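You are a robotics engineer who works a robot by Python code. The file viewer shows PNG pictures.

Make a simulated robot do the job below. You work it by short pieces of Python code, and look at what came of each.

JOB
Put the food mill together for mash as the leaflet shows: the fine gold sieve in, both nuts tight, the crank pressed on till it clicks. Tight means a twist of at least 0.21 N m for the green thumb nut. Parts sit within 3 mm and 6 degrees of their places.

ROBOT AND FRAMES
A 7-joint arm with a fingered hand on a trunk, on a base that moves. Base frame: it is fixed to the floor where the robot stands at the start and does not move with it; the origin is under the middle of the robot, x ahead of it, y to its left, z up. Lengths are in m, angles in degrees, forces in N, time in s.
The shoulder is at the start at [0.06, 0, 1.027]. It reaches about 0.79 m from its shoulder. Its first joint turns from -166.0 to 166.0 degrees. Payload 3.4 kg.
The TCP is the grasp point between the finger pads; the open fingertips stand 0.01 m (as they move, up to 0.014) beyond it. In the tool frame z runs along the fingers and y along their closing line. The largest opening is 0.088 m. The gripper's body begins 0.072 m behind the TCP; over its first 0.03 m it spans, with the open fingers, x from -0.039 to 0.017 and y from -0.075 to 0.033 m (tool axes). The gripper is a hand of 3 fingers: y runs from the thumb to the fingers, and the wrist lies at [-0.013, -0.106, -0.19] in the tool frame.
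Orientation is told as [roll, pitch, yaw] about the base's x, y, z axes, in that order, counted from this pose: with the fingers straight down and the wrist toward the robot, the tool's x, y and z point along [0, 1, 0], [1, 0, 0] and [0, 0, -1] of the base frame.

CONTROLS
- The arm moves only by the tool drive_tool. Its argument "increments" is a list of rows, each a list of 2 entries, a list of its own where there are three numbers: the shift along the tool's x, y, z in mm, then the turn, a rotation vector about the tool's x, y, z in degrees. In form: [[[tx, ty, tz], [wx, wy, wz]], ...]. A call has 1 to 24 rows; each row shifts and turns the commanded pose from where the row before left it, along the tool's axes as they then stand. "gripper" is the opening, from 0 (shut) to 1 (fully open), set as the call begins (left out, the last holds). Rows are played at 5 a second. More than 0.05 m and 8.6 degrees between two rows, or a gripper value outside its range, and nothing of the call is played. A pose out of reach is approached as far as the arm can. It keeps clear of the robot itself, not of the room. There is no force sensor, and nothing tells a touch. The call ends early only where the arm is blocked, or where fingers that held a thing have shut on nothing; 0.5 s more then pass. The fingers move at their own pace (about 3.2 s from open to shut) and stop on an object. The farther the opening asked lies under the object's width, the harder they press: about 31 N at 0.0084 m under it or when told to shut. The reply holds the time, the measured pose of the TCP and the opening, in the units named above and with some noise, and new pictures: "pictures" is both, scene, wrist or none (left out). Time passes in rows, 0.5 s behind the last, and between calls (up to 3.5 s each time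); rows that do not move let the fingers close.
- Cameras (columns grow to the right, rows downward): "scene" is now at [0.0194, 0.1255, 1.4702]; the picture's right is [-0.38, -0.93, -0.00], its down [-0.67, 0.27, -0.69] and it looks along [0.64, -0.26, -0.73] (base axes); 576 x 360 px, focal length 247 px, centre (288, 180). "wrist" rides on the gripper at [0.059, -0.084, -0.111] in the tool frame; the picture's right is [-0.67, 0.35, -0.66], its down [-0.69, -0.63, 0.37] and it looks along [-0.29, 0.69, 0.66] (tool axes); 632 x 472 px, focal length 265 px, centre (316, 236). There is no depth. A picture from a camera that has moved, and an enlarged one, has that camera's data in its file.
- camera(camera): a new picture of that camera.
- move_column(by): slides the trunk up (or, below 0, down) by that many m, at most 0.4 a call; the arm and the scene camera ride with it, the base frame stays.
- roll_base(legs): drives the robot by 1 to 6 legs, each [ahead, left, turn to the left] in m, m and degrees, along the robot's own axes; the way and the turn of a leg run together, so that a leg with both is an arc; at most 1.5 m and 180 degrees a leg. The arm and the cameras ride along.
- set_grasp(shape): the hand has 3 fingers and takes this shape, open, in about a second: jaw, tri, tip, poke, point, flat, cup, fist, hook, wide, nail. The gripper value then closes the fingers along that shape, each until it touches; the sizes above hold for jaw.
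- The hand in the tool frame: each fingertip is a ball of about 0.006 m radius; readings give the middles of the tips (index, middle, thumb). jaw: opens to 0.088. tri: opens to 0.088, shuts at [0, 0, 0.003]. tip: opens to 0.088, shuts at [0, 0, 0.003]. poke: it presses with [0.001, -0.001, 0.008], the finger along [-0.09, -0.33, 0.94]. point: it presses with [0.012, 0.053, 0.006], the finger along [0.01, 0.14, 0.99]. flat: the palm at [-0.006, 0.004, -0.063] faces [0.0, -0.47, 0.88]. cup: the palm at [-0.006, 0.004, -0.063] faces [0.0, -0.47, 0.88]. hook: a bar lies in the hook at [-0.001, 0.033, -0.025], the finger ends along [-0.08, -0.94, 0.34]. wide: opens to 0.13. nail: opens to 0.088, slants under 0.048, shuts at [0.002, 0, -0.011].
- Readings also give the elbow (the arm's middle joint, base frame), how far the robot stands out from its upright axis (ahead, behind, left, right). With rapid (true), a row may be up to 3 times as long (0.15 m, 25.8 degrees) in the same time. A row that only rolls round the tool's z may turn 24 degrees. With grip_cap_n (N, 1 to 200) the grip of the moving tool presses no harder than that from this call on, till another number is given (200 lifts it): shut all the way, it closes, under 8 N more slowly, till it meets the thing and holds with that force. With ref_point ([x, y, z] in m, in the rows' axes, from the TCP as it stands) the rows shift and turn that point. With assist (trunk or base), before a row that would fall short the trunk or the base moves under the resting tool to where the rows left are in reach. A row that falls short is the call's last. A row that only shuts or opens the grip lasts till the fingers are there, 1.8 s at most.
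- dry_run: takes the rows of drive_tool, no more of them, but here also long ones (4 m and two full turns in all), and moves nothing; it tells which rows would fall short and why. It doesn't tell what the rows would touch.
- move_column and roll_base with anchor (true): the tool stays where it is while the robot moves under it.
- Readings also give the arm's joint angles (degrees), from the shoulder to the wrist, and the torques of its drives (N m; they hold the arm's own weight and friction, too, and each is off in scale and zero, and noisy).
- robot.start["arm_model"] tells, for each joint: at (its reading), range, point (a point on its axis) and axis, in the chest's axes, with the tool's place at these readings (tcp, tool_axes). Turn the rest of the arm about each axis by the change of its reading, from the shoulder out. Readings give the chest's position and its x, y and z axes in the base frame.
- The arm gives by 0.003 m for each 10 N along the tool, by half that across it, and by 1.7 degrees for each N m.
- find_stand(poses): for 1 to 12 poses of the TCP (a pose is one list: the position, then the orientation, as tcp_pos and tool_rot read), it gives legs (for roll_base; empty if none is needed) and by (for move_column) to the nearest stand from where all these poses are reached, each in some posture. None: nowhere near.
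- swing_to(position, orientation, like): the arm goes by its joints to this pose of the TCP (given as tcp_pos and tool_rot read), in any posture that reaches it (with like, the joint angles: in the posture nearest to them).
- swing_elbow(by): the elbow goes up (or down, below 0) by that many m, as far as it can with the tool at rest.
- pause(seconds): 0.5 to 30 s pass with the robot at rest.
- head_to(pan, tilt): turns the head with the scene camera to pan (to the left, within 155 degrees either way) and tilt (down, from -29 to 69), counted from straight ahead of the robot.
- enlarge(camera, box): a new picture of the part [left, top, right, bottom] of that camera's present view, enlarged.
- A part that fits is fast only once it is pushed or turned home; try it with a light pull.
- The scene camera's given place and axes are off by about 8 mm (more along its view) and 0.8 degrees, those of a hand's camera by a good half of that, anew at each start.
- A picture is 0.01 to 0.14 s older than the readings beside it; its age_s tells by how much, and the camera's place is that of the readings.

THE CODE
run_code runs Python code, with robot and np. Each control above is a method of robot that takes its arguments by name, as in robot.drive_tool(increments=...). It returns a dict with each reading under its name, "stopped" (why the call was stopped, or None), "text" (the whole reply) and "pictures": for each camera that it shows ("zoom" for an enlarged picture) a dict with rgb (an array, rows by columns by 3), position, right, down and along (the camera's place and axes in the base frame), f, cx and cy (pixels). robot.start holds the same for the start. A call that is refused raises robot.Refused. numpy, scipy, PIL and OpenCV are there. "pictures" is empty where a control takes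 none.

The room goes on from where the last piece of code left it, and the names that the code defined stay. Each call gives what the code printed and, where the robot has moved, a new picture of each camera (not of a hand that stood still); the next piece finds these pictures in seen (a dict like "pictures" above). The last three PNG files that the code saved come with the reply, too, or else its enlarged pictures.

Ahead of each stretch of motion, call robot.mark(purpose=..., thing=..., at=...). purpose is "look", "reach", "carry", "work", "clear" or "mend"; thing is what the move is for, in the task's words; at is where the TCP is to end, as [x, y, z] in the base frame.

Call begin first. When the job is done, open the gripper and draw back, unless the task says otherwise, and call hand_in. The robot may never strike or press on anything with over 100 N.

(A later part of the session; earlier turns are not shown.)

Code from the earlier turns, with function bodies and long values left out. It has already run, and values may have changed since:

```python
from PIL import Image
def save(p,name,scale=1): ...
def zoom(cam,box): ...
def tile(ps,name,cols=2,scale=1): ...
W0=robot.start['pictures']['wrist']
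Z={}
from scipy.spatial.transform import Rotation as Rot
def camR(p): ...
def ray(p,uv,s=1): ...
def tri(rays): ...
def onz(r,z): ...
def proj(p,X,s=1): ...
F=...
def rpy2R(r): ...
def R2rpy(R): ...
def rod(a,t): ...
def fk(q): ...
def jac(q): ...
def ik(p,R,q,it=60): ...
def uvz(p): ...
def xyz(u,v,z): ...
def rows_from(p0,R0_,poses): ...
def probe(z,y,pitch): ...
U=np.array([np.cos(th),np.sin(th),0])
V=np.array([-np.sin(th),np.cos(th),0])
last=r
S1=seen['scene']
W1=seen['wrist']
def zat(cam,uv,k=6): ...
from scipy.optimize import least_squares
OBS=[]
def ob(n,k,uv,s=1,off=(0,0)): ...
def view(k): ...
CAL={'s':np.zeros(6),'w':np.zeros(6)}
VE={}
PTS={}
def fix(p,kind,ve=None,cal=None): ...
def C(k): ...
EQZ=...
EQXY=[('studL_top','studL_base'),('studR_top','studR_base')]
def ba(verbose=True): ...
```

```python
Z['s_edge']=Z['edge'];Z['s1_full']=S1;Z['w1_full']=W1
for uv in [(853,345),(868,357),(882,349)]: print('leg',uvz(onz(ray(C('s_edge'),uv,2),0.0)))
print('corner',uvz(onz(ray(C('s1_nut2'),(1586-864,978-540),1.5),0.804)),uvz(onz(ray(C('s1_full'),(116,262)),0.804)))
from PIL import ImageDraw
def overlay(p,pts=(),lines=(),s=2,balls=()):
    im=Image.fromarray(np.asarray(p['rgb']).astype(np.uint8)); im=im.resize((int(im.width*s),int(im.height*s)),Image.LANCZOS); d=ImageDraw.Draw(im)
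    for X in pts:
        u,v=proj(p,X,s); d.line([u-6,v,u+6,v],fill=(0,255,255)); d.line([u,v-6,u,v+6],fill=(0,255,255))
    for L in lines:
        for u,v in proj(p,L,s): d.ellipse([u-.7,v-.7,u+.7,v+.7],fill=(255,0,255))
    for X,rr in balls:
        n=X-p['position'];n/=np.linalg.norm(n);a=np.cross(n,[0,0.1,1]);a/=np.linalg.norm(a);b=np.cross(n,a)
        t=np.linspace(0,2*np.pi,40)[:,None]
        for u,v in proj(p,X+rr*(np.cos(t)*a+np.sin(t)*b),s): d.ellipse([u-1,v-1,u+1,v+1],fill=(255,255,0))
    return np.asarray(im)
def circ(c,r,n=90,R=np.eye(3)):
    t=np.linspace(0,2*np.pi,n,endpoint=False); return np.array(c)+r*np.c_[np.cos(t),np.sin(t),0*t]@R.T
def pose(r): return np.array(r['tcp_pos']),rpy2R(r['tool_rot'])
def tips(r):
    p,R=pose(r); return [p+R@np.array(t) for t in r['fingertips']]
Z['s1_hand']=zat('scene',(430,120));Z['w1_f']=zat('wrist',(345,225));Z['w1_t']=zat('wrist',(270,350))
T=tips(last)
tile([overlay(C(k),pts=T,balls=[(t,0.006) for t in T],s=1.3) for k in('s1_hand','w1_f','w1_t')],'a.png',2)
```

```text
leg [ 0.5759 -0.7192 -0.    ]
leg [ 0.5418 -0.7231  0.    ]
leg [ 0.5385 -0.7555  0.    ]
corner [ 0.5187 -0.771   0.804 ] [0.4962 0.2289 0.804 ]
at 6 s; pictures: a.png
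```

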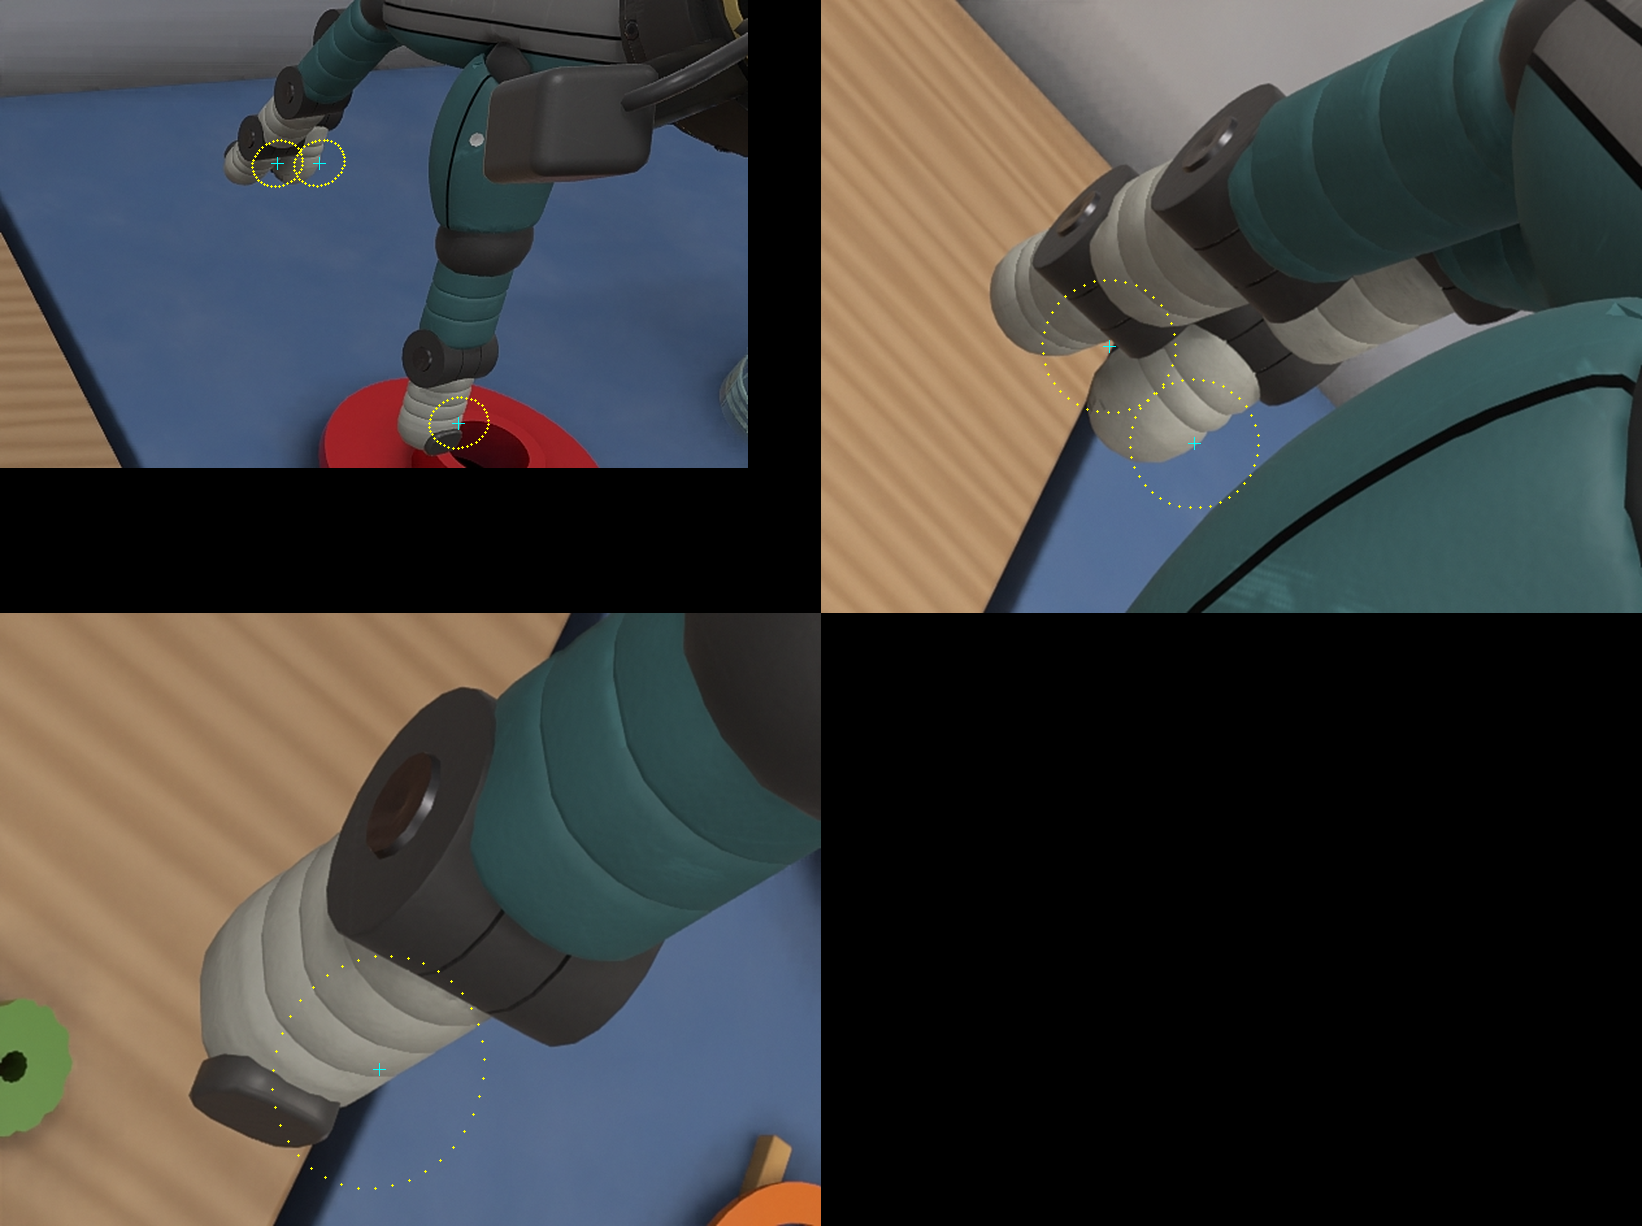

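```python
KNOWN={}
def known(n,X,sig): KNOWN[n]=(np.array(X),sig)
for n,t in zip(('ti1','tm1','tt1'),T): known(n,t,0.0007)
ob('ti1','w1_f',(1055,292),1.3,(821,0));ob('tm1','w1_f',(1153,399),1.3,(821,0));ob('tt1','w1_t',(305,1000),1.3,(0,613))
ob('ti1','s1_hand',(248,162),1.3);ob('tm1','s1_hand',(293,160),1.3);ob('tt1','s1_hand',(427,426),1.3)
def ba(verbose=True,show=None):
    names=sorted({o[0] for o in OBS}); views=sorted({view(o[1]) for o in OBS})
    names=[n for n in names if n in KNOWN or len({view(o[1]) for o in OBS if o[0]==n})>1]
    obs=[o for o in OBS if o[0] in names]
    X0=[KNOWN[n][0] if n in KNOWN else tri([ray(C(o[1]),o[2]) for o in obs if o[0]==n])[0] for n in names]
    x0=np.r_[CAL['s'],CAL['w'],np.zeros(6*len(views)),np.ravel(X0)]
    Rm=np.array([camR(Z[o[1]]) for o in obs]);Pm=np.array([Z[o[1]]['position'] for o in obs])
    nu=np.array([[(o[2][0]-Z[o[1]]['cx'])/Z[o[1]]['f'],(o[2][1]-Z[o[1]]['cy'])/Z[o[1]]['f']] for o in obs])
    ki=np.array([0 if o[1][0]=='s' else 1 for o in obs]);vi=np.array([views.index(view(o[1])) for o in obs]);ni=np.array([names.index(o[0]) for o in obs])
    def un(x): return x[:12].reshape(2,6),x[12:12+6*len(views)].reshape(-1,6),x[12+6*len(views):].reshape(-1,3)
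    def rep(x):
        cal,ve,X=un(x); c=cal[ki]+ve[vi]
        d=np.einsum('nji,nj->ni',Rm,X[ni]-Pm)-c[:,:3]
        d=Rot.from_rotvec(c[:,3:]).inv().apply(d)
        return (d[:,:2]/d[:,2:]-nu),d[:,2]
    def res(x):
        cal,ve,X=un(x); e,dep=rep(x)
        sig=np.hypot(0.0006,0.0002/dep)[:,None]
        r=[(e/sig).ravel(),cal[0]/np.r_[[.008,.008,.012],[np.radians(.8)]*3],cal[1]/np.r_[[.0045,.0045,.007],[np.radians(.45)]*3],(ve/np.r_[[.0004]*3,[np.radians(.05)]*3]).ravel()]
        r.append([(X[names.index(a)][2]-X[names.index(b)][2])/0.0002 for a,b in EQZ if a in names and b in names])
        for a,b in EQXY:
            if a in names and b in names: r.append((X[names.index(a)][:2]-X[names.index(b)][:2])/0.0002)
        for n,(Xk,sg) in KNOWN.items():
            if n in names: r.append((X[names.index(n)]-Xk)/sg)
        return np.concatenate(r)
    s=least_squares(res,x0,x_scale=1e-3,loss='soft_l1',f_scale=2,max_nfev=60)
    cal,ve,X=un(s.x); CAL['s'],CAL['w']=cal[0].copy(),cal[1].copy()
    sd=np.sqrt(np.diag(np.linalg.inv(s.jac.T@s.jac))); sc,_,sX=un(sd)
    for v,e in zip(views,ve): VE[v]=e.copy()
    for n,x,e in zip(names,X,sX):
        PTS[n]=x.copy()
        if verbose and (show is None or any(n.startswith(a) for a in show)): print(f'{n:11s}',x,'uv',uvz(x)[:2],'sd',np.round(e*1000,1), np.round(1000*(x-KNOWN[n][0]),1) if n in KNOWN else '')
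    for i in (0,1): print('cal',np.round(cal[i,:3]*1000,1),np.round(np.degrees(cal[i,3:]),2),'sd',np.round(sc[i,:3]*1000,1),np.round(np.degrees(sc[i,3:]),2))
    e,dep=rep(s.x); mm=np.linalg.norm(e,axis=1)*dep*1000
    print('cost',round(s.cost,1),'rms mm',np.sqrt((mm**2).mean()).round(2),'worst',[(obs[i][0],obs[i][1],float(mm[i].round(1))) for i in np.argsort(-mm)[:4]])
    print('ve',{v:(np.round(e[:3]*1000,1).tolist(),np.round(np.degrees(e[3:]),2).tolist()) for v,e in zip(views,ve) if np.abs(e[:3]).max()>0.0005 or np.abs(e[3:]).max()>0.001})
ba()
```

```text
bar_far     [ 0.9727 -0.2327  0.817 ] uv [ 0.8793 -0.4765] sd [1.7 1.3 1.7] 
bar_mid     [ 0.8641 -0.2663  0.817 ] uv [ 0.7657 -0.4809] sd [1.4 1.2 1.7] 
bar_near    [ 0.7554 -0.2999  0.817 ] uv [ 0.6521 -0.4852] sd [1.3 1.1 1.7] 
coarsepin   [0.6762 0.2129 0.8224] uv [0.7083 0.0306] sd [1.5 1.3 2.1] 
gold        [ 1.0942 -0.0821  0.8224] uv [ 1.0357 -0.3625] sd [2.  1.4 2.1] 
hub         [0.5471 0.1527 0.8208] uv [0.568  0.0059] sd [1.4 1.3 1.8] 
nut1        [0.6117 0.0638 0.8177] uv [ 0.6074 -0.0967] sd [1.5 1.2 1.7] 
nut2        [ 0.747  -0.518   0.8177] uv [ 0.5875 -0.6937] sd [1.4 1.5 1.7] 
pad_a       [ 0.9136 -0.3477  0.8036] uv [ 0.7925 -0.5723] sd [1.7 1.3 2.2] 
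pad_b       [ 0.9254 -0.4462  0.8212] uv [ 0.7784 -0.6705] sd [1.8 1.5 2.2] 
pad_c       [ 1.0016 -0.3384  0.8212] uv [ 0.8799 -0.5861] sd [2.  1.4 2.2] 
pad_d       [ 1.0112 -0.4366  0.8036] uv [ 0.8637 -0.6834] sd [2.1 1.6 2.2] 
pad_top     [ 0.9623 -0.3921  0.8999] uv [ 0.828  -0.6278] sd [2.  1.2 2.1] 
studL_base  [0.6908 0.0135 0.9768] uv [ 0.6708 -0.1658] sd [1.1 1.  1.3] 
studL_top   [0.6908 0.0135 0.9957] uv [ 0.6708 -0.1657] sd [1.1 1.  1.2] 
studR_base  [ 0.7548 -0.2051  0.9768] uv [ 0.676  -0.3934] sd [1.  0.8 1.3] 
studR_top   [ 0.7549 -0.205   0.9958] uv [ 0.6761 -0.3934] sd [1.  0.8 1.2] 
ti1         [ 0.7359 -0.3871  1.2072] uv [ 0.6106 -0.5644] sd [0.6 0.5 0.6] [-0.   1.   0.2]
tm1         [ 0.7415 -0.4008  1.2053] uv [ 0.6125 -0.579 ] sd [0.6 0.5 0.6] [ 0.4 -0.1  0.4]
tt1         [ 0.6416 -0.4175  1.2071] uv [ 0.5117 -0.5694] sd [0.6 0.5 0.7] [-0.5 -0.5 -0.8]
cal [ 5.8 11.7 -7.2] [ 0.78  0.08 -0.53] sd [1.8 1.3 1.5] [0.11 0.14 0.11]
cal [ 5.3  2.9 -5.8] [-0.33 -0.29 -0.29] sd [0.7 0.8 1.2] [0.15 0.11 0.12]
cost 21.1 rms mm 0.37 worst [('pad_d', 's_right', 1.0), ('pad_c', 's1_pad', 0.8), ('studL_top', 'w_mill', 0.8), ('studR_base', 's_mill', 0.7)]
ve {}
at 6 s; pictures: none, as the robot has not moved
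```

```python
def fitcirc(obs,x0,fixz=None,fixr=None):
    rays=[ray(C(k) if isinstance(k,str) else k,((u-o[0]),(v-o[1])),s) for k,s,o,pts in obs for u,v in pts]
    def res(x):
        z=x[2] if fixz is None else fixz; rr=x[3] if fixr is None else fixr
        return np.r_[[np.linalg.norm(onz(r,z)[:2]-x[:2])-rr for r in rays],x[2]-z,x[3]-rr]
    s=least_squares(res,x0,x_scale=1e-3); return s.x,np.round(np.abs(s.fun).max()*1000,2)
M=(PTS['studL_top']+PTS['studR_top'])/2; print(M, np.linalg.norm(PTS['studL_top']-PTS['studR_top']), np.linalg.norm(PTS['bar_far']-PTS['bar_near']))
print('ledge in',fitcirc([('s1_mill',2,(0,0),[(352,520),(810,510),(590,330),(385,622),(770,615)]),('w1_mill',2,(0,0),[(100,436),(533,715),(480,800)]),('s_mill',2,(0,0),[(590,398)]),('w_mill',2,(0,0),[(340,498),(638,820)])],[*M[:2],0.9,0.06]))
print('cone bottom',fitcirc([('s1_mill',2,(0,0),[(313,510),(848,500),(585,278)]),('w1_mill',2,(0,0),[(20,369),(582,700)]),('w_mill',2,(0,0),[(330,435),(690,820)])],[*M[:2],0.9,0.07]))
print('rim in',fitcirc([('s1_mill',2,(0,0),[(179,370),(975,340),(580,54),(575,673)]),('w1_mill',2,(0,0),[(741,600),(320,845)]),('s_mill',2,(0,0),[(238,328),(906,320),(575,143),(570,519)])],[*M[:2],0.97,0.09]))
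print('gold',fitcirc([('s1_gold',1.5,(0,0),[(289,268),(576,268),(430,173),(435,369)]),('w1_gold',1,(632,0),[(794,178),(885,99),(1108,305),(1020,380)]),('s_mill',2,(0,0),[(101,225),(290,122)])],[*PTS['gold'][:2],0.8,0.07]))
tile([overlay(C('w1_gold'),lines=[circ(PTS['gold']-[0,0,dz],0.006,30) for dz in(0.0015,0.018)],s=4)[600:1200,1000:1700],overlay(C('s1_gold'),lines=[circ(PTS['gold']-[0,0,dz],0.006,30) for dz in(0.0015,0.018)],s=6)[700:1300,1400:2100]],'a.png',2)
```

```text
[ 0.7228 -0.0957  0.9957] 0.22776551643062737 0.22744496476717868
ledge in (array([ 0.7221, -0.0957,  0.9054,  0.0607]), np.float64(0.97))
cone bottom (array([ 0.7232, -0.0957,  0.9153,  0.0704]), np.float64(0.7))
rim in (array([ 0.7227, -0.0962,  0.9759,  0.0978]), np.float64(0.65))
gold (array([ 1.0944, -0.0823,  0.8037,  0.0701]), np.float64(0.4))
at 6 s; pictures: a.png
```

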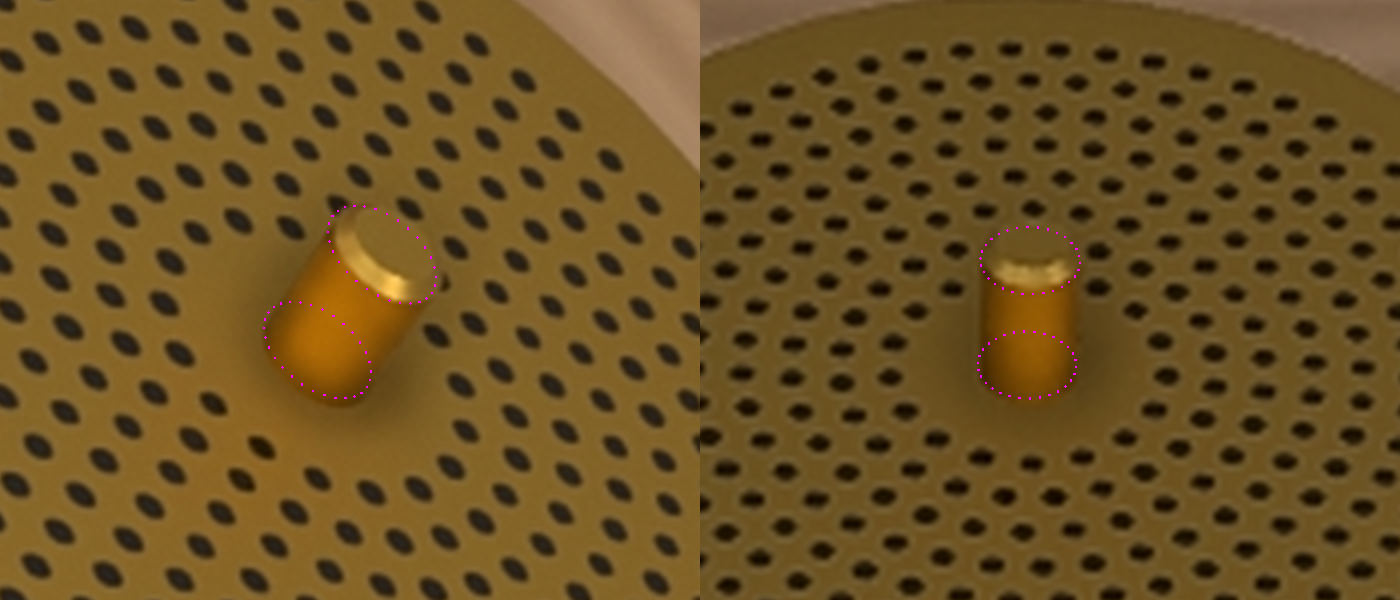

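```python
from scipy.interpolate import PchipInterpolator, CubicSpline
from scipy.spatial.transform import Slerp
def RY(yaw): return rpy2R([0,0,yaw])
def path(p0,R0_,wps,step=0.04,astep=7.5,nmin=2,ease=True,n=None):
    P=np.array([p0]+[w[0] for w in wps],float); Rs_=[R0_]+[w[1] for w in wps]
    ang=np.array([np.degrees(Rot.from_matrix(a.T@b).magnitude()) for a,b in zip(Rs_[:-1],Rs_[1:])])
    seg=np.maximum(np.maximum(np.linalg.norm(np.diff(P,axis=0),axis=1)/step,ang/astep),1e-4)
    t=np.r_[0,np.cumsum(seg)]; f=PchipInterpolator(t,P); sl=Slerp(t,Rot.from_matrix(Rs_))
    tt=np.linspace(0,t[-1],400); PP=f(tt); RR=sl(tt)
    ds=np.maximum(np.linalg.norm(np.diff(PP,axis=0),axis=1)/step,np.degrees((RR[:-1].inv()*RR[1:]).magnitude())/astep)+1e-9
    s=np.r_[0,np.cumsum(ds)]
    if n is None: n=max(nmin,int(np.ceil(s[-1]+(1.9 if ease and s[-1]>1.5 else 0))))
    w=np.ones(n)
    if ease and n>=4: w[0]=0.4;w[1]=0.75;w[-1]=0.3;w[-2]=0.65
    ti=np.clip(np.interp(np.cumsum(w)/w.sum()*s[-1],s,tt),0,t[-1]); ti[-1]=t[-1]
    return [(f(x),sl(x).as_matrix()) for x in ti]
CMD=[None,None]
def sync(r): CMD[0],CMD[1]=pose(r)
def brief(r):
    p,R=pose(r)
    print('t',r['time'],'stopped',r['stopped'],'tcp',r['tcp_pos'],'rot',r['tool_rot'],'gap',r['finger_gap'],'err mm',np.round(1000*(p-CMD[0]),1),'deg',np.round(np.degrees(Rot.from_matrix(R@CMD[1].T).as_rotvec()),2))
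    print('   q',r['joint angles'],'tq',r['joint torques'],'tips',r['fingertips'],'chest',r['chest position'])
LOG=[]
def play(poses,quiet=False,**kw):
    global last
    for i in range(0,len(poses),24):
        ch=poses[i:i+24]
        r=robot.drive_tool(increments=rows_from(CMD[0],CMD[1],ch),**kw); last=r
        CMD[0],CMD[1]=np.array(ch[-1][0],float),ch[-1][1]; LOG.append((CMD[0].copy(),CMD[1].copy(),r))
        if not quiet or r['stopped']: brief(r)
        if r['stopped']: print(r['text']); break
    return r
def go(wps,step=0.04,astep=7.5,n=None,**kw): return play(path(CMD[0],CMD[1],wps,step,astep,n=n),**kw)
def dry(wps,step=0.04,astep=7.5):
    ps=path(CMD[0],CMD[1],wps,step,astep)
    if len(ps)>24: ps=path(CMD[0],CMD[1],wps,step,astep,n=24)
    print(len(ps),robot.dry_run(increments=rows_from(CMD[0],CMD[1],ps))['would fall short'])
r=robot.roll_base(legs=[[0.125,0.02,0]]); print(r['text']); last=r; sync(r)
print(uvz(r['chest position']),uvz(r['tcp_pos']))
Rg=RY(16); G=PTS['gold'].copy(); G[2]=0.8155; G=G-Rg@np.array([-0.002,0.0005,0])
dry([(xyz(0.93,-0.42,1.02),Rg),(G+[0,0,0.045],Rg),(G,Rg)])
```

```text
time: 7.3
tcp_pos: [0.8021, -0.3524, 1.2086]
tool_rot: [0.0, -0.1, 15.1]
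finger_gap: 0.0878
shape: jaw
fingertips: [[0.0041, 0.0484, 0.0018], [-0.0094, 0.0501, 0.0039], [0.0004, -0.0497, 0.0007]]
joint angles: [-18.0, -30.0, -43.2, 110.4, -4.7, 58.3, -26.0]
joint torques: [0.1, 0.26, 1.45, -4.62, 0.2, -0.37, 0.07]
elbow: [0.399, -0.3426, 1.3537]
trunk travel left (down, up): [-0.588, 0.002]
robot x, y, heading: [0.4212, -0.2804, 15.3]
stands out: [0.416, 0.273, 0.257, 0.266]
chest position: [0.417, -0.2813, 1.1153]
chest axes: [[0.9654, 0.2609, 0.0005], [-0.2609, 0.9654, -0.0003], [-0.0005, 0.0001, 1.0]]
head pan, tilt: [-6.0, 55.0]
[ 0.33   -0.3796  1.1153] [ 0.6836 -0.548   1.2086]
Traceback (most recent call last):
  File "code20", line 42, in <module>
    dry([(xyz(0.93,-0.42,1.02),Rg),(G+[0,0,0.045],Rg),(G,Rg)])
    ~~~^^^^^^^^^^^^^^^^^^^^^^^^^^^^^^^^^^^^^^^^^^^^^^^^^^^^^^^
  File "code20", line 38, in dry
    print(len(ps),robot.dry_run(increments=rows_from(CMD[0],CMD[1],ps))['would fall short'])
                  ~~~~~~~~~~~~~~~~~~~~~~~~~~~~~~~~~~~~~~~~~~~~~~~~~~~~~^^^^^^^^^^^^^^^^^^^^
KeyError: 'would fall short'
at 7 s; pictures: scene, wrist
```

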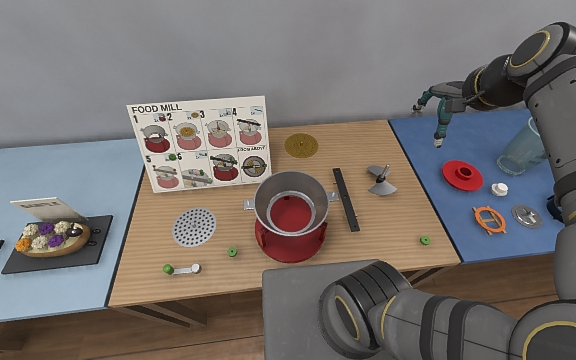

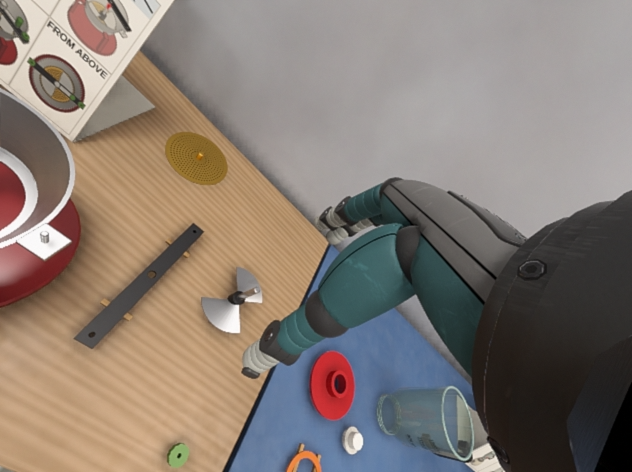

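```python
def dry(wps,step=0.04,astep=7.5):
    ps=path(CMD[0],CMD[1],wps,step,astep)
    if len(ps)>24: ps=path(CMD[0],CMD[1],wps,step,astep,n=24)
    r=robot.dry_run(increments=rows_from(CMD[0],CMD[1],ps)); print(len(ps),r['text'].split('\nfingertips')[0]); return 'would fall short' not in r
def zpt(tag,X,k=6):
    cam='scene' if tag[0]=='s' else 'wrist'; fk_=view(tag)+'_full'
    if fk_ not in Z: Z[fk_]=robot.camera(camera=cam)['pictures'][cam]
    Z[tag]=zat(cam,proj(C(fk_),X),k); return Z[tag]
M[2]=0.96
for t,X in dict(s2_mill=M,s2_gold=PTS['gold'],s2_pad=PTS['pad_top']-[0,0,0.05],s2_nut2=PTS['nut2'],s2_left=(PTS['hub']+PTS['nut1'])/2+0.03*V,w2_stud=PTS['studR_top'],w2_gold=PTS['gold'],w2_pad=PTS['pad_top']-[0,0,0.07],w2_nut2=PTS['nut2']).items(): zpt(t,X)
zpt('w2_bar',PTS['bar_mid']-0.02*U,3.5); zpt('s2_bar',PTS['bar_mid'],5)
g=lambda w: float(np.clip(w/0.088,0,1))
wp=[(xyz(0.93,-0.42,1.04),Rg),(G+[0,0,0.05],Rg)]
if dry(wp+[(G,Rg)]):
    robot.mark(purpose='reach',thing='fine gold sieve',at=G.tolist())
    r=go(wp,gripper=g(0.034)); print(uvz(r['elbow']))
```

```text
17 every row is in reach
t 11.8 stopped None tcp [1.0938, -0.08, 0.8646] rot [-0.2, -0.1, 16.1] gap 0.0326 err mm [ 0.7  0.3 -0.9] deg [-0.16 -0.15  0.1 ]
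   q [-15.1, 71.3, -31.2, 53.1, 51.2, 27.6, -26.8] tq [-0.15, -14.05, -2.6, -4.02, 0.19, -0.45, 0.04] tips [[0.0047, 0.0236, 0.0043], [-0.0087, 0.0228, 0.0046], [-0.0004, -0.0244, 0.0018]] chest [0.4177, -0.2796, 1.1145]
[ 0.6402 -0.3295  1.1704]
at 12 s; pictures: scene, wrist, 085_zoom.png, 086_zoom.png, 087_zoom.png
```

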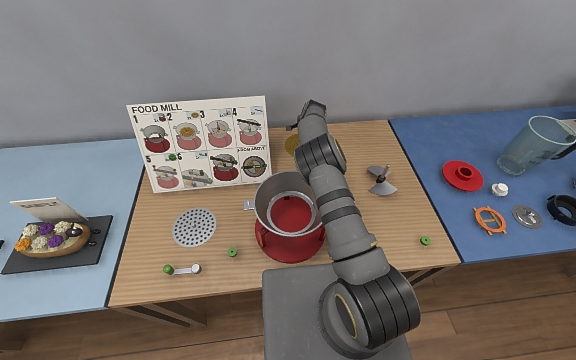

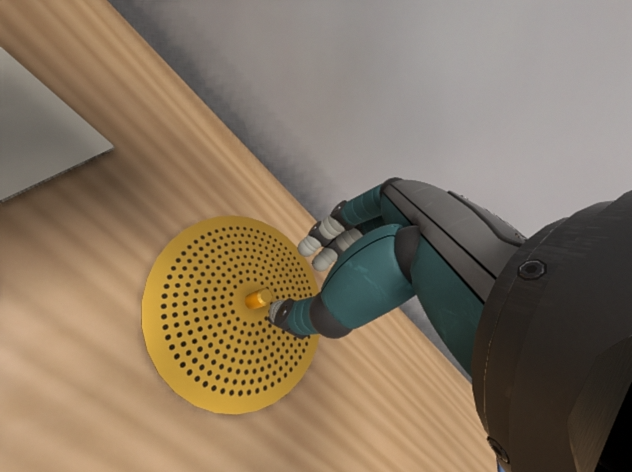

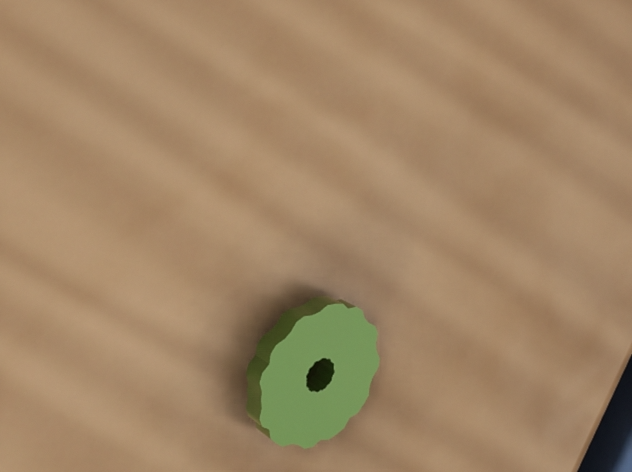

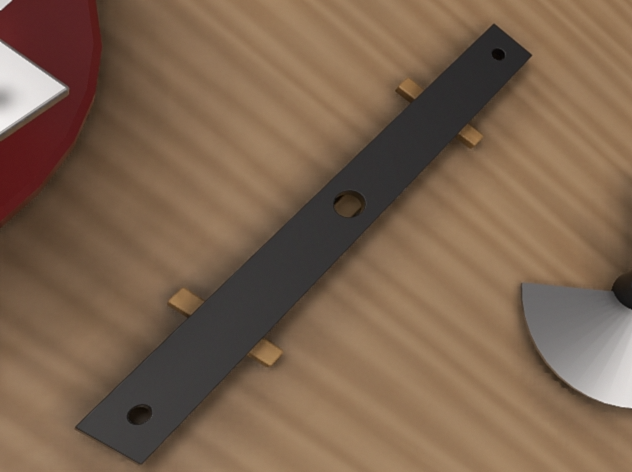

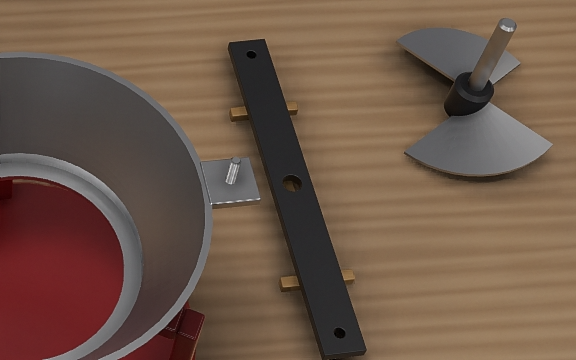

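```python
zpt('w3_gold',PTS['gold']+[0,0,0.02]); T3=tips(last); r3=last
Image.fromarray(overlay(C('w3_gold'),pts=[PTS['gold']]+T3,lines=[circ(PTS['gold']-[0,0,dz],0.006,40) for dz in(0.0015,0.019)],balls=[(t,0.006) for t in T3],s=2)).save('a.png')
PICK=[]
def crops(items,name,half=40,s=4,cols=5):
    global PICK
    PICK=[];ims=[]
    for n,k in items:
        p=C(k);uv=proj(p,PTS[n]);l,t=int(round(uv[0]))-half,int(round(uv[1]))-half
        im=Image.fromarray(np.asarray(p['rgb']).astype(np.uint8)).crop((l,t,l+2*half,t+2*half)).resize((2*half*s,)*2,Image.LANCZOS)
        d=ImageDraw.Draw(im);u,v=(uv[0]-l)*s,(uv[1]-t)*s
        d.line([u-5,v,u+5,v],fill=(0,255,255));d.line([u,v-5,u,v+5],fill=(0,255,255))
        i=len(ims);ox,oy=(i%cols)*2*half*s,(i//cols)*2*half*s
        d.text((3,3),f'{i} {n} {k} ({u+ox:.0f},{v+oy:.0f})',fill=(255,255,0))
        PICK.append((n,k,s,(ox-l*s,oy-t*s)));ims.append(np.asarray(im))
    tile(ims,name,cols)
def pick(d):
    for i,uv in d.items():
        n,k,s,off=PICK[i]; ob(n,k,uv,s,off)
crops([('studL_top','s2_mill'),('studR_top','s2_mill'),('gold','s2_gold'),('pad_top','s2_pad'),('nut2','s2_nut2'),('nut1','s2_left'),('hub','s2_left'),('bar_far','s2_bar'),('bar_mid','s2_bar'),('bar_near','s2_bar'),('studR_top','w2_stud'),('gold','w2_gold'),('pad_top','w2_pad'),('nut2','w2_nut2'),('bar_far','w2_bar'),('bar_mid','w2_bar'),('bar_near','w2_bar')],'b.png')
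```

```text
at 12 s; pictures: a.png, b.png
```

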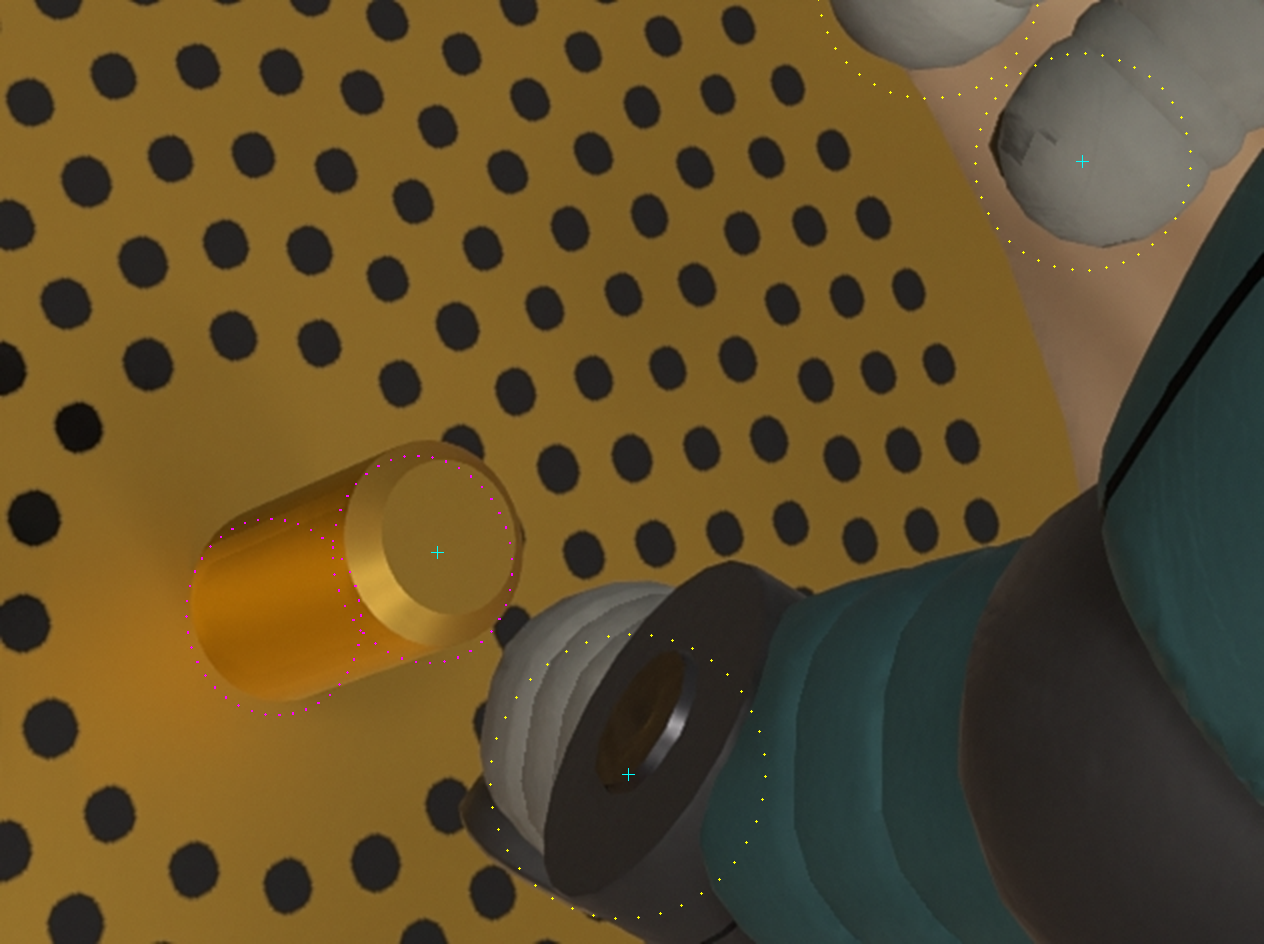

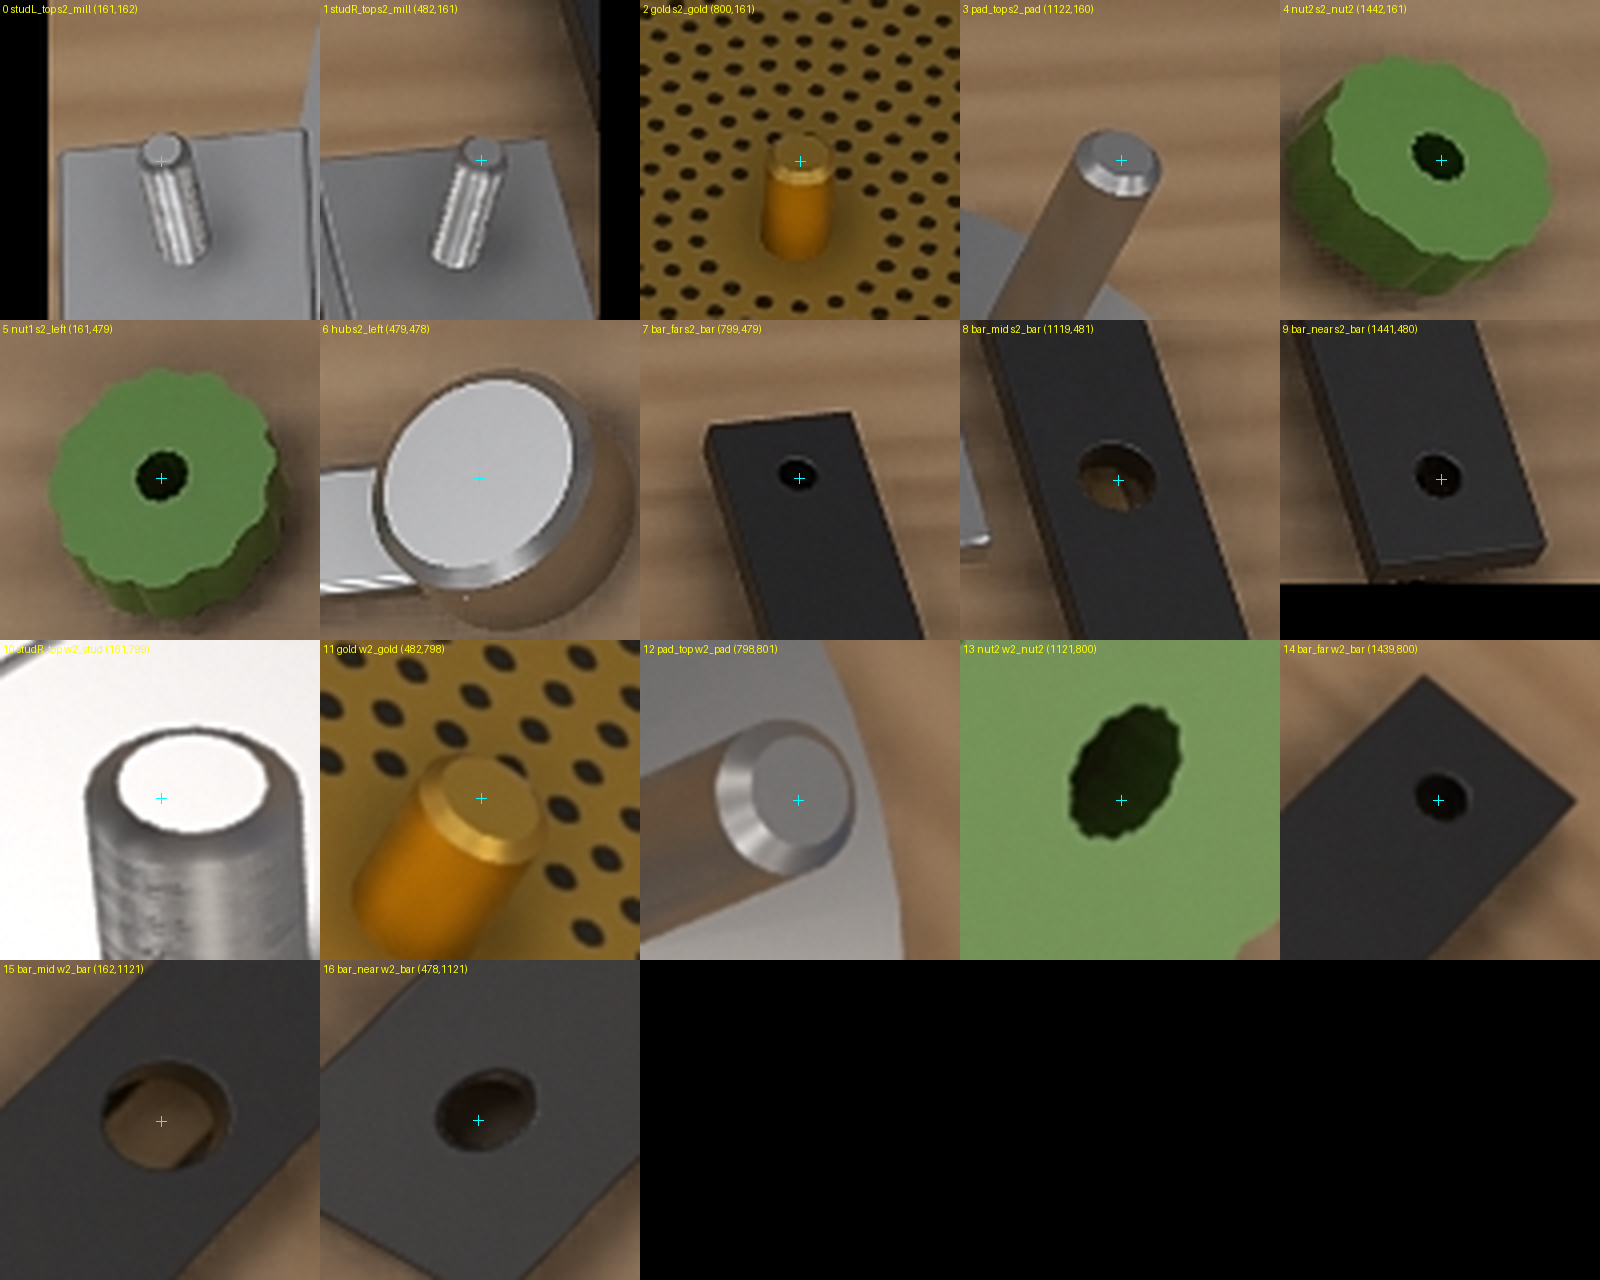

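```python
pick({0:(162,150),1:(482,152),2:(799,154),3:(1120,154),4:(1438,157),5:(162,476),6:(479,473),7:(798,474),8:(1116,476),9:(1439,475),10:(193,783),11:(487,795),12:(801,790),13:(1125,772),14:(1442,797),15:(166,1114),16:(486,1110)})
ob('gold','w3_gold',(449,538),2)
known('tm3',T3[1],0.001);known('ti3',T3[0],0.001); ob('tm3','w3_gold',(1101,140),2); ob('ti3','w3_gold',(935,-38),2)
for n in('ti1','tm1','tt1'): KNOWN[n]=(KNOWN[n][0],0.001)
ba()
G=PTS['gold']-[0,0,0.0062]; G=G-Rg@np.array([-0.002,0.0003,0]); print(G)
r=go([(G+[-0.0005,0,0.0007],Rg)],step=0.02)
zpt('w4_gold',PTS['gold']-[0,0,0.005],4); T4=tips(last)
Image.fromarray(overlay(C('w4_gold'),pts=[PTS['gold']]+T4,lines=[circ(PTS['gold']-[0,0,dz],0.006,40) for dz in(0.0015,0.02)],balls=[(t,0.006) for t in T4],s=2)).save('a.png')
```

```text
bar_far     [ 0.9728 -0.233   0.8162] uv [ 0.8794 -0.4769] sd [1.2 0.9 1.4] 
bar_mid     [ 0.864  -0.2665  0.8162] uv [ 0.7656 -0.4811] sd [1.1 0.9 1.5] 
bar_near    [ 0.7551 -0.3001  0.8162] uv [ 0.6517 -0.4853] sd [1.1 0.9 1.4] 
coarsepin   [0.6758 0.2134 0.8216] uv [0.708  0.0312] sd [1.2 0.9 1.8] 
gold        [ 1.0946 -0.0822  0.8215] uv [ 1.036  -0.3627] sd [1.4 0.7 1.8] 
hub         [0.5464 0.1532 0.82  ] uv [0.5675 0.0065] sd [1.1 1.  1.6] 
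nut1        [0.6111 0.0641 0.8169] uv [ 0.6069 -0.0962] sd [1.1 1.  1.4] 
nut2        [ 0.7466 -0.5186  0.8168] uv [ 0.5869 -0.6941] sd [1.2 1.3 1.4] 
pad_a       [ 0.9136 -0.3482  0.8028] uv [ 0.7924 -0.5728] sd [1.5 1.  1.9] 
pad_b       [ 0.9254 -0.4469  0.8204] uv [ 0.7782 -0.6711] sd [1.6 1.2 1.9] 
pad_c       [ 1.0017 -0.3389  0.8204] uv [ 0.8799 -0.5866] sd [1.7 1.  1.9] 
pad_d       [ 1.0114 -0.4373  0.8028] uv [ 0.8637 -0.6842] sd [1.8 1.2 1.9] 
pad_top     [ 0.9624 -0.3926  0.8992] uv [ 0.828  -0.6283] sd [1.5 1.  1.7] 
studL_base  [0.6906 0.0139 0.9761] uv [ 0.6707 -0.1653] sd [0.9 0.8 1.2] 
studL_top   [0.6906 0.0139 0.9951] uv [ 0.6707 -0.1653] sd [0.9 0.8 1.1] 
studR_base  [ 0.7546 -0.205   0.9761] uv [ 0.6759 -0.3934] sd [0.9 0.7 1.2] 
studR_top   [ 0.7547 -0.205   0.9952] uv [ 0.6759 -0.3934] sd [0.9 0.7 1.1] 
ti1         [ 0.7355 -0.3872  1.2071] uv [ 0.6103 -0.5643] sd [0.8 0.6 0.7] [-0.3  1.   0.1]
ti3         [ 1.1154 -0.0683  0.8604] uv [ 1.0597 -0.3546] sd [0.8 0.6 0.8] [0.2 0.7 0.1]
tm1         [ 0.7413 -0.401   1.2051] uv [ 0.6123 -0.5792] sd [0.8 0.6 0.7] [ 0.3 -0.3  0.2]
tm3         [ 1.1186 -0.082   0.8605] uv [ 1.0593 -0.3687] sd [0.8 0.6 0.8] [0.5 0.1 0.5]
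tt1         [ 0.6412 -0.4178  1.2067] uv [ 0.5112 -0.5696] sd [0.8 0.6 0.9] [-0.9 -0.8 -1.3]
cal [ 4.7 12.7 -8. ] [ 0.78  0.16 -0.53] sd [1.4 1.  1.4] [0.07 0.09 0.09]
cal [ 4.9  3.2 -6.8] [-0.39 -0.26 -0.31] sd [0.6 0.6 1.3] [0.09 0.08 0.09]
cost 24.5 rms mm 0.33 worst [('pad_d', 's_right', 1.0), ('studL_top', 'w_mill', 0.8), ('pad_c', 's1_pad', 0.8), ('studR_base', 's_mill', 0.7)]
ve {}
[ 1.0938 -0.0804  0.8153]
t 13.4 stopped None tcp [1.0955, -0.081, 0.8155] rot [-0.2, -0.1, 16.1] gap 0.0326 err mm [ 2.2 -0.6 -0.5] deg [-0.16 -0.15  0.1 ]
   q [-12.7, 78.5, -28.7, 48.0, 51.6, 24.3, -27.4] tq [0.33, -13.64, -2.46, -4.07, 0.12, -0.44, 0.07] tips [[0.0047, 0.0236, 0.0043], [-0.0087, 0.0228, 0.0046], [-0.0004, -0.0244, 0.0018]] chest [0.4177, -0.2796, 1.1145]
at 13 s; pictures: scene, wrist, a.png
```

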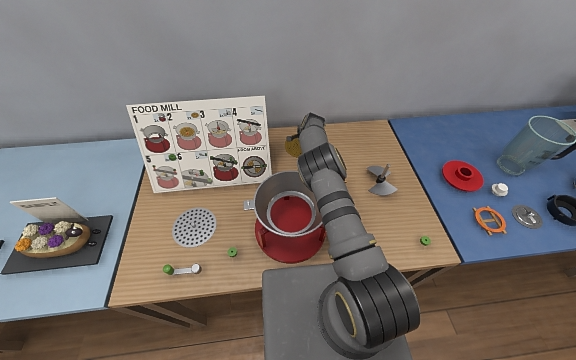

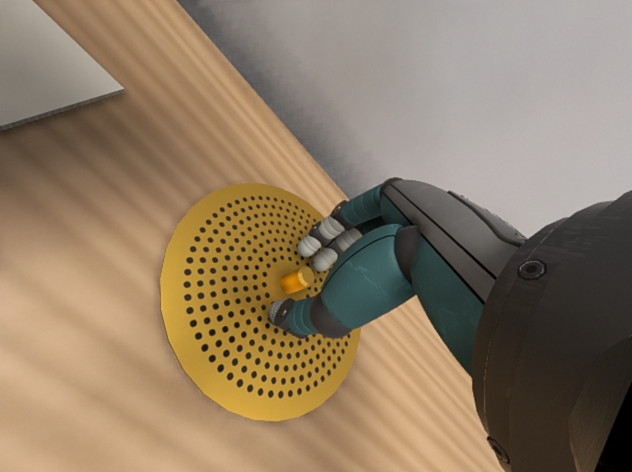

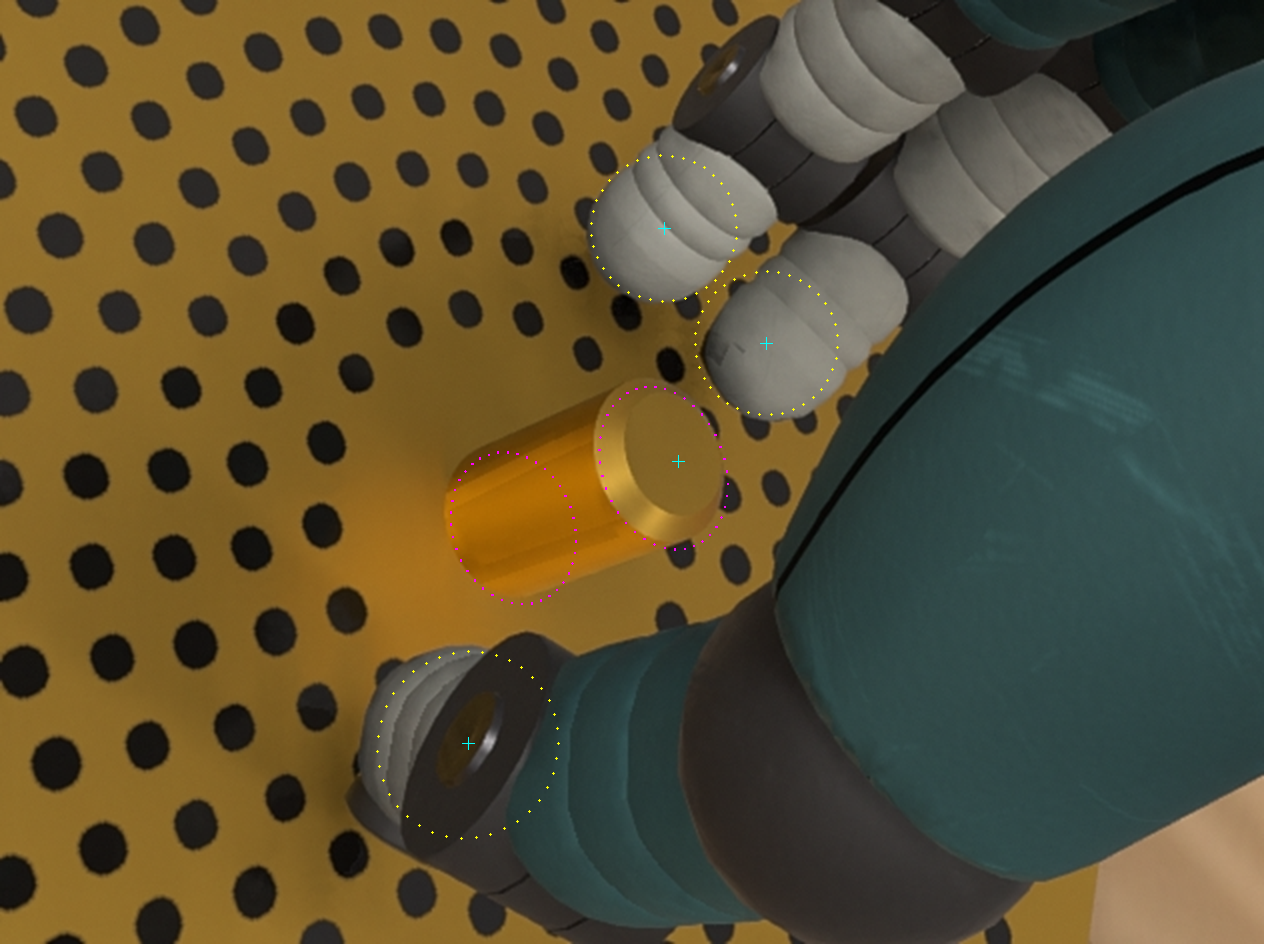

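```python
ob('gold','w4_gold',(673,454),2)
CT=[]
def addct(r,p):
    tp,R=pose(r); CT.append((R.T@(np.array(p['position'])-tp),R.T@camR(p)))
addct(robot.start,W0);addct(r3,Z['w3_gold']);addct(last,Z['w4_gold'])
def hold(n=1,**kw): return play([(CMD[0],CMD[1])]*n,**kw)
r=hold(1,gripper=0,grip_cap_n=20,pictures='wrist'); addct(r,r['pictures']['wrist'])
print([c[0] for c in CT])
zpt('w5_gold',PTS['gold']-[0,0,0.005],4)
T5=tips(last)
Image.fromarray(overlay(C('w5_gold'),pts=[PTS['gold']]+T5,lines=[circ(PTS['gold']-[0,0,dz],0.006,40) for dz in(0.0015,0.02)],s=1.5)).save('a.png')
```

```text
t 15.2 stopped None tcp [1.0957, -0.0805, 0.8156] rot [-0.2, -0.2, 16.1] gap 0.0036 err mm [ 2.4 -0.1 -0.4] deg [-0.14 -0.25  0.1 ]
   q [-12.7, 78.5, -28.7, 48.0, 51.6, 24.2, -27.3] tq [-0.22, -14.73, -2.72, -3.84, 0.15, -0.4, 0.1] tips [[0.007, 0.001, 0.0021], [-0.0102, 0.0073, 0.0033], [-0.0004, -0.0069, 0.0013]] chest [0.4178, -0.2796, 1.1145]
[array([ 0.0594, -0.083 , -0.1115]), array([ 0.0598, -0.0837, -0.1119]), array([ 0.0596, -0.0849, -0.1121]), array([ 0.0596, -0.0848, -0.1121])]
at 15 s; pictures: scene, wrist, a.png
```

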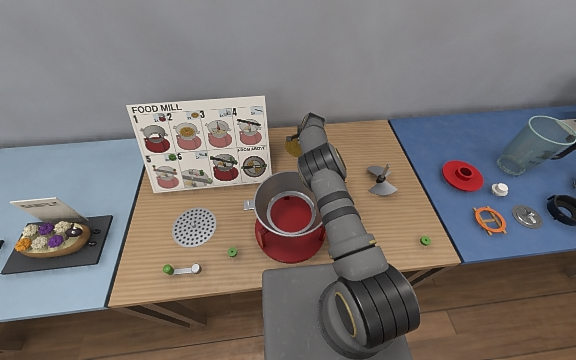

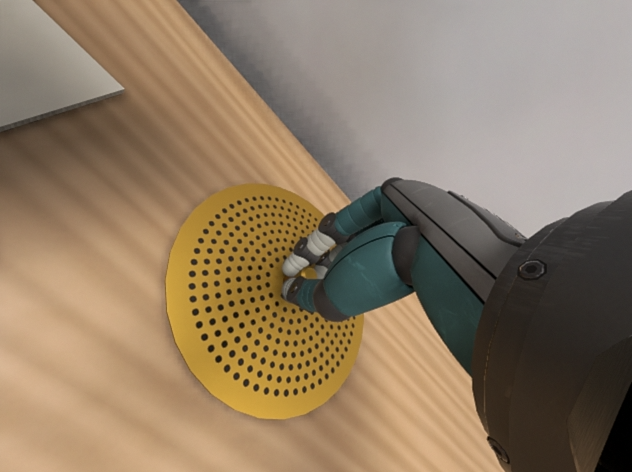

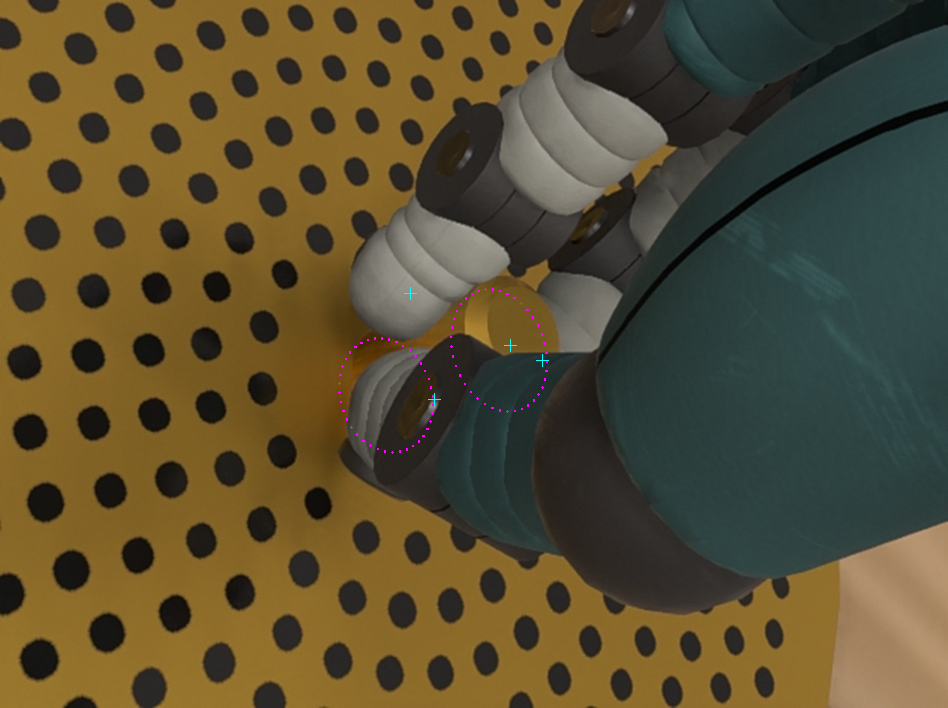

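```python
CTp=np.array([0.0594,-0.084,-0.1114]); CTR=Rot.from_matrix([c[1] for c in CT]).mean().as_matrix()
def tpose(p):
    R=camR(p)@CTR.T; return np.array(p['position'])-R@CTp,R
def now():
    p=robot.camera(camera='wrist')['pictures']['wrist']; tp,R=tpose(p)
    print('cam-derived tcp',tp,'uv',uvz(tp)[:2],'rpy',np.round(R2rpy(R),2),'err',np.round(1000*(tp-CMD[0]),1),np.round(np.degrees(Rot.from_matrix(R@CMD[1].T).as_rotvec()),2)); return tp,R
now()
M=(PTS['studL_top']+PTS['studR_top'])/2
robot.mark(purpose='carry',thing='fine gold sieve',at=[float(M[0]),float(M[1]),0.921])
p=CMD[0].copy()
ps=[(p+[0,0,0.004],Rg),(p+[0,0,0.012],Rg)]+path(p+[0,0,0.012],Rg,[(p+[0,0,0.06]-0.008*U,Rg),(xyz(0.94,-0.35,1.0),Rg),(xyz(0.795,-0.285,1.045),Rg)],step=0.035)
r=play(ps); now()
```

```text
cam-derived tcp [ 1.0947 -0.0806  0.8162] uv [ 1.0366 -0.3612] rpy [-0.2  -0.14 16.09] err [ 1.4 -0.2  0.2] [-0.15 -0.18  0.09]
t 18.7 stopped None tcp [0.8403, -0.0727, 1.0454] rot [-0.1, 0.0, 16.1] gap 0.0001 err mm [-1.4 -3.2  0.4] deg [-0.1  -0.03  0.1 ]
   q [-109.9, 10.3, -99.4, 124.6, 7.0, 20.8, 7.0] tq [0.58, -0.06, -1.44, -5.21, 0.01, -0.51, 0.04] tips [[0.0039, -0.0054, 0.0006], [-0.0109, 0.0113, 0.0067], [-0.0029, -0.0026, 0.0011]] chest [0.4177, -0.2799, 1.1156]
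cam-derived tcp [ 0.8406 -0.073   1.0452] uv [ 0.7931 -0.2881] rpy [-0.16  0.13 16.11] err [-1.  -3.5  0.2] [-0.19  0.08  0.11]
at 19 s; pictures: scene, wrist
```

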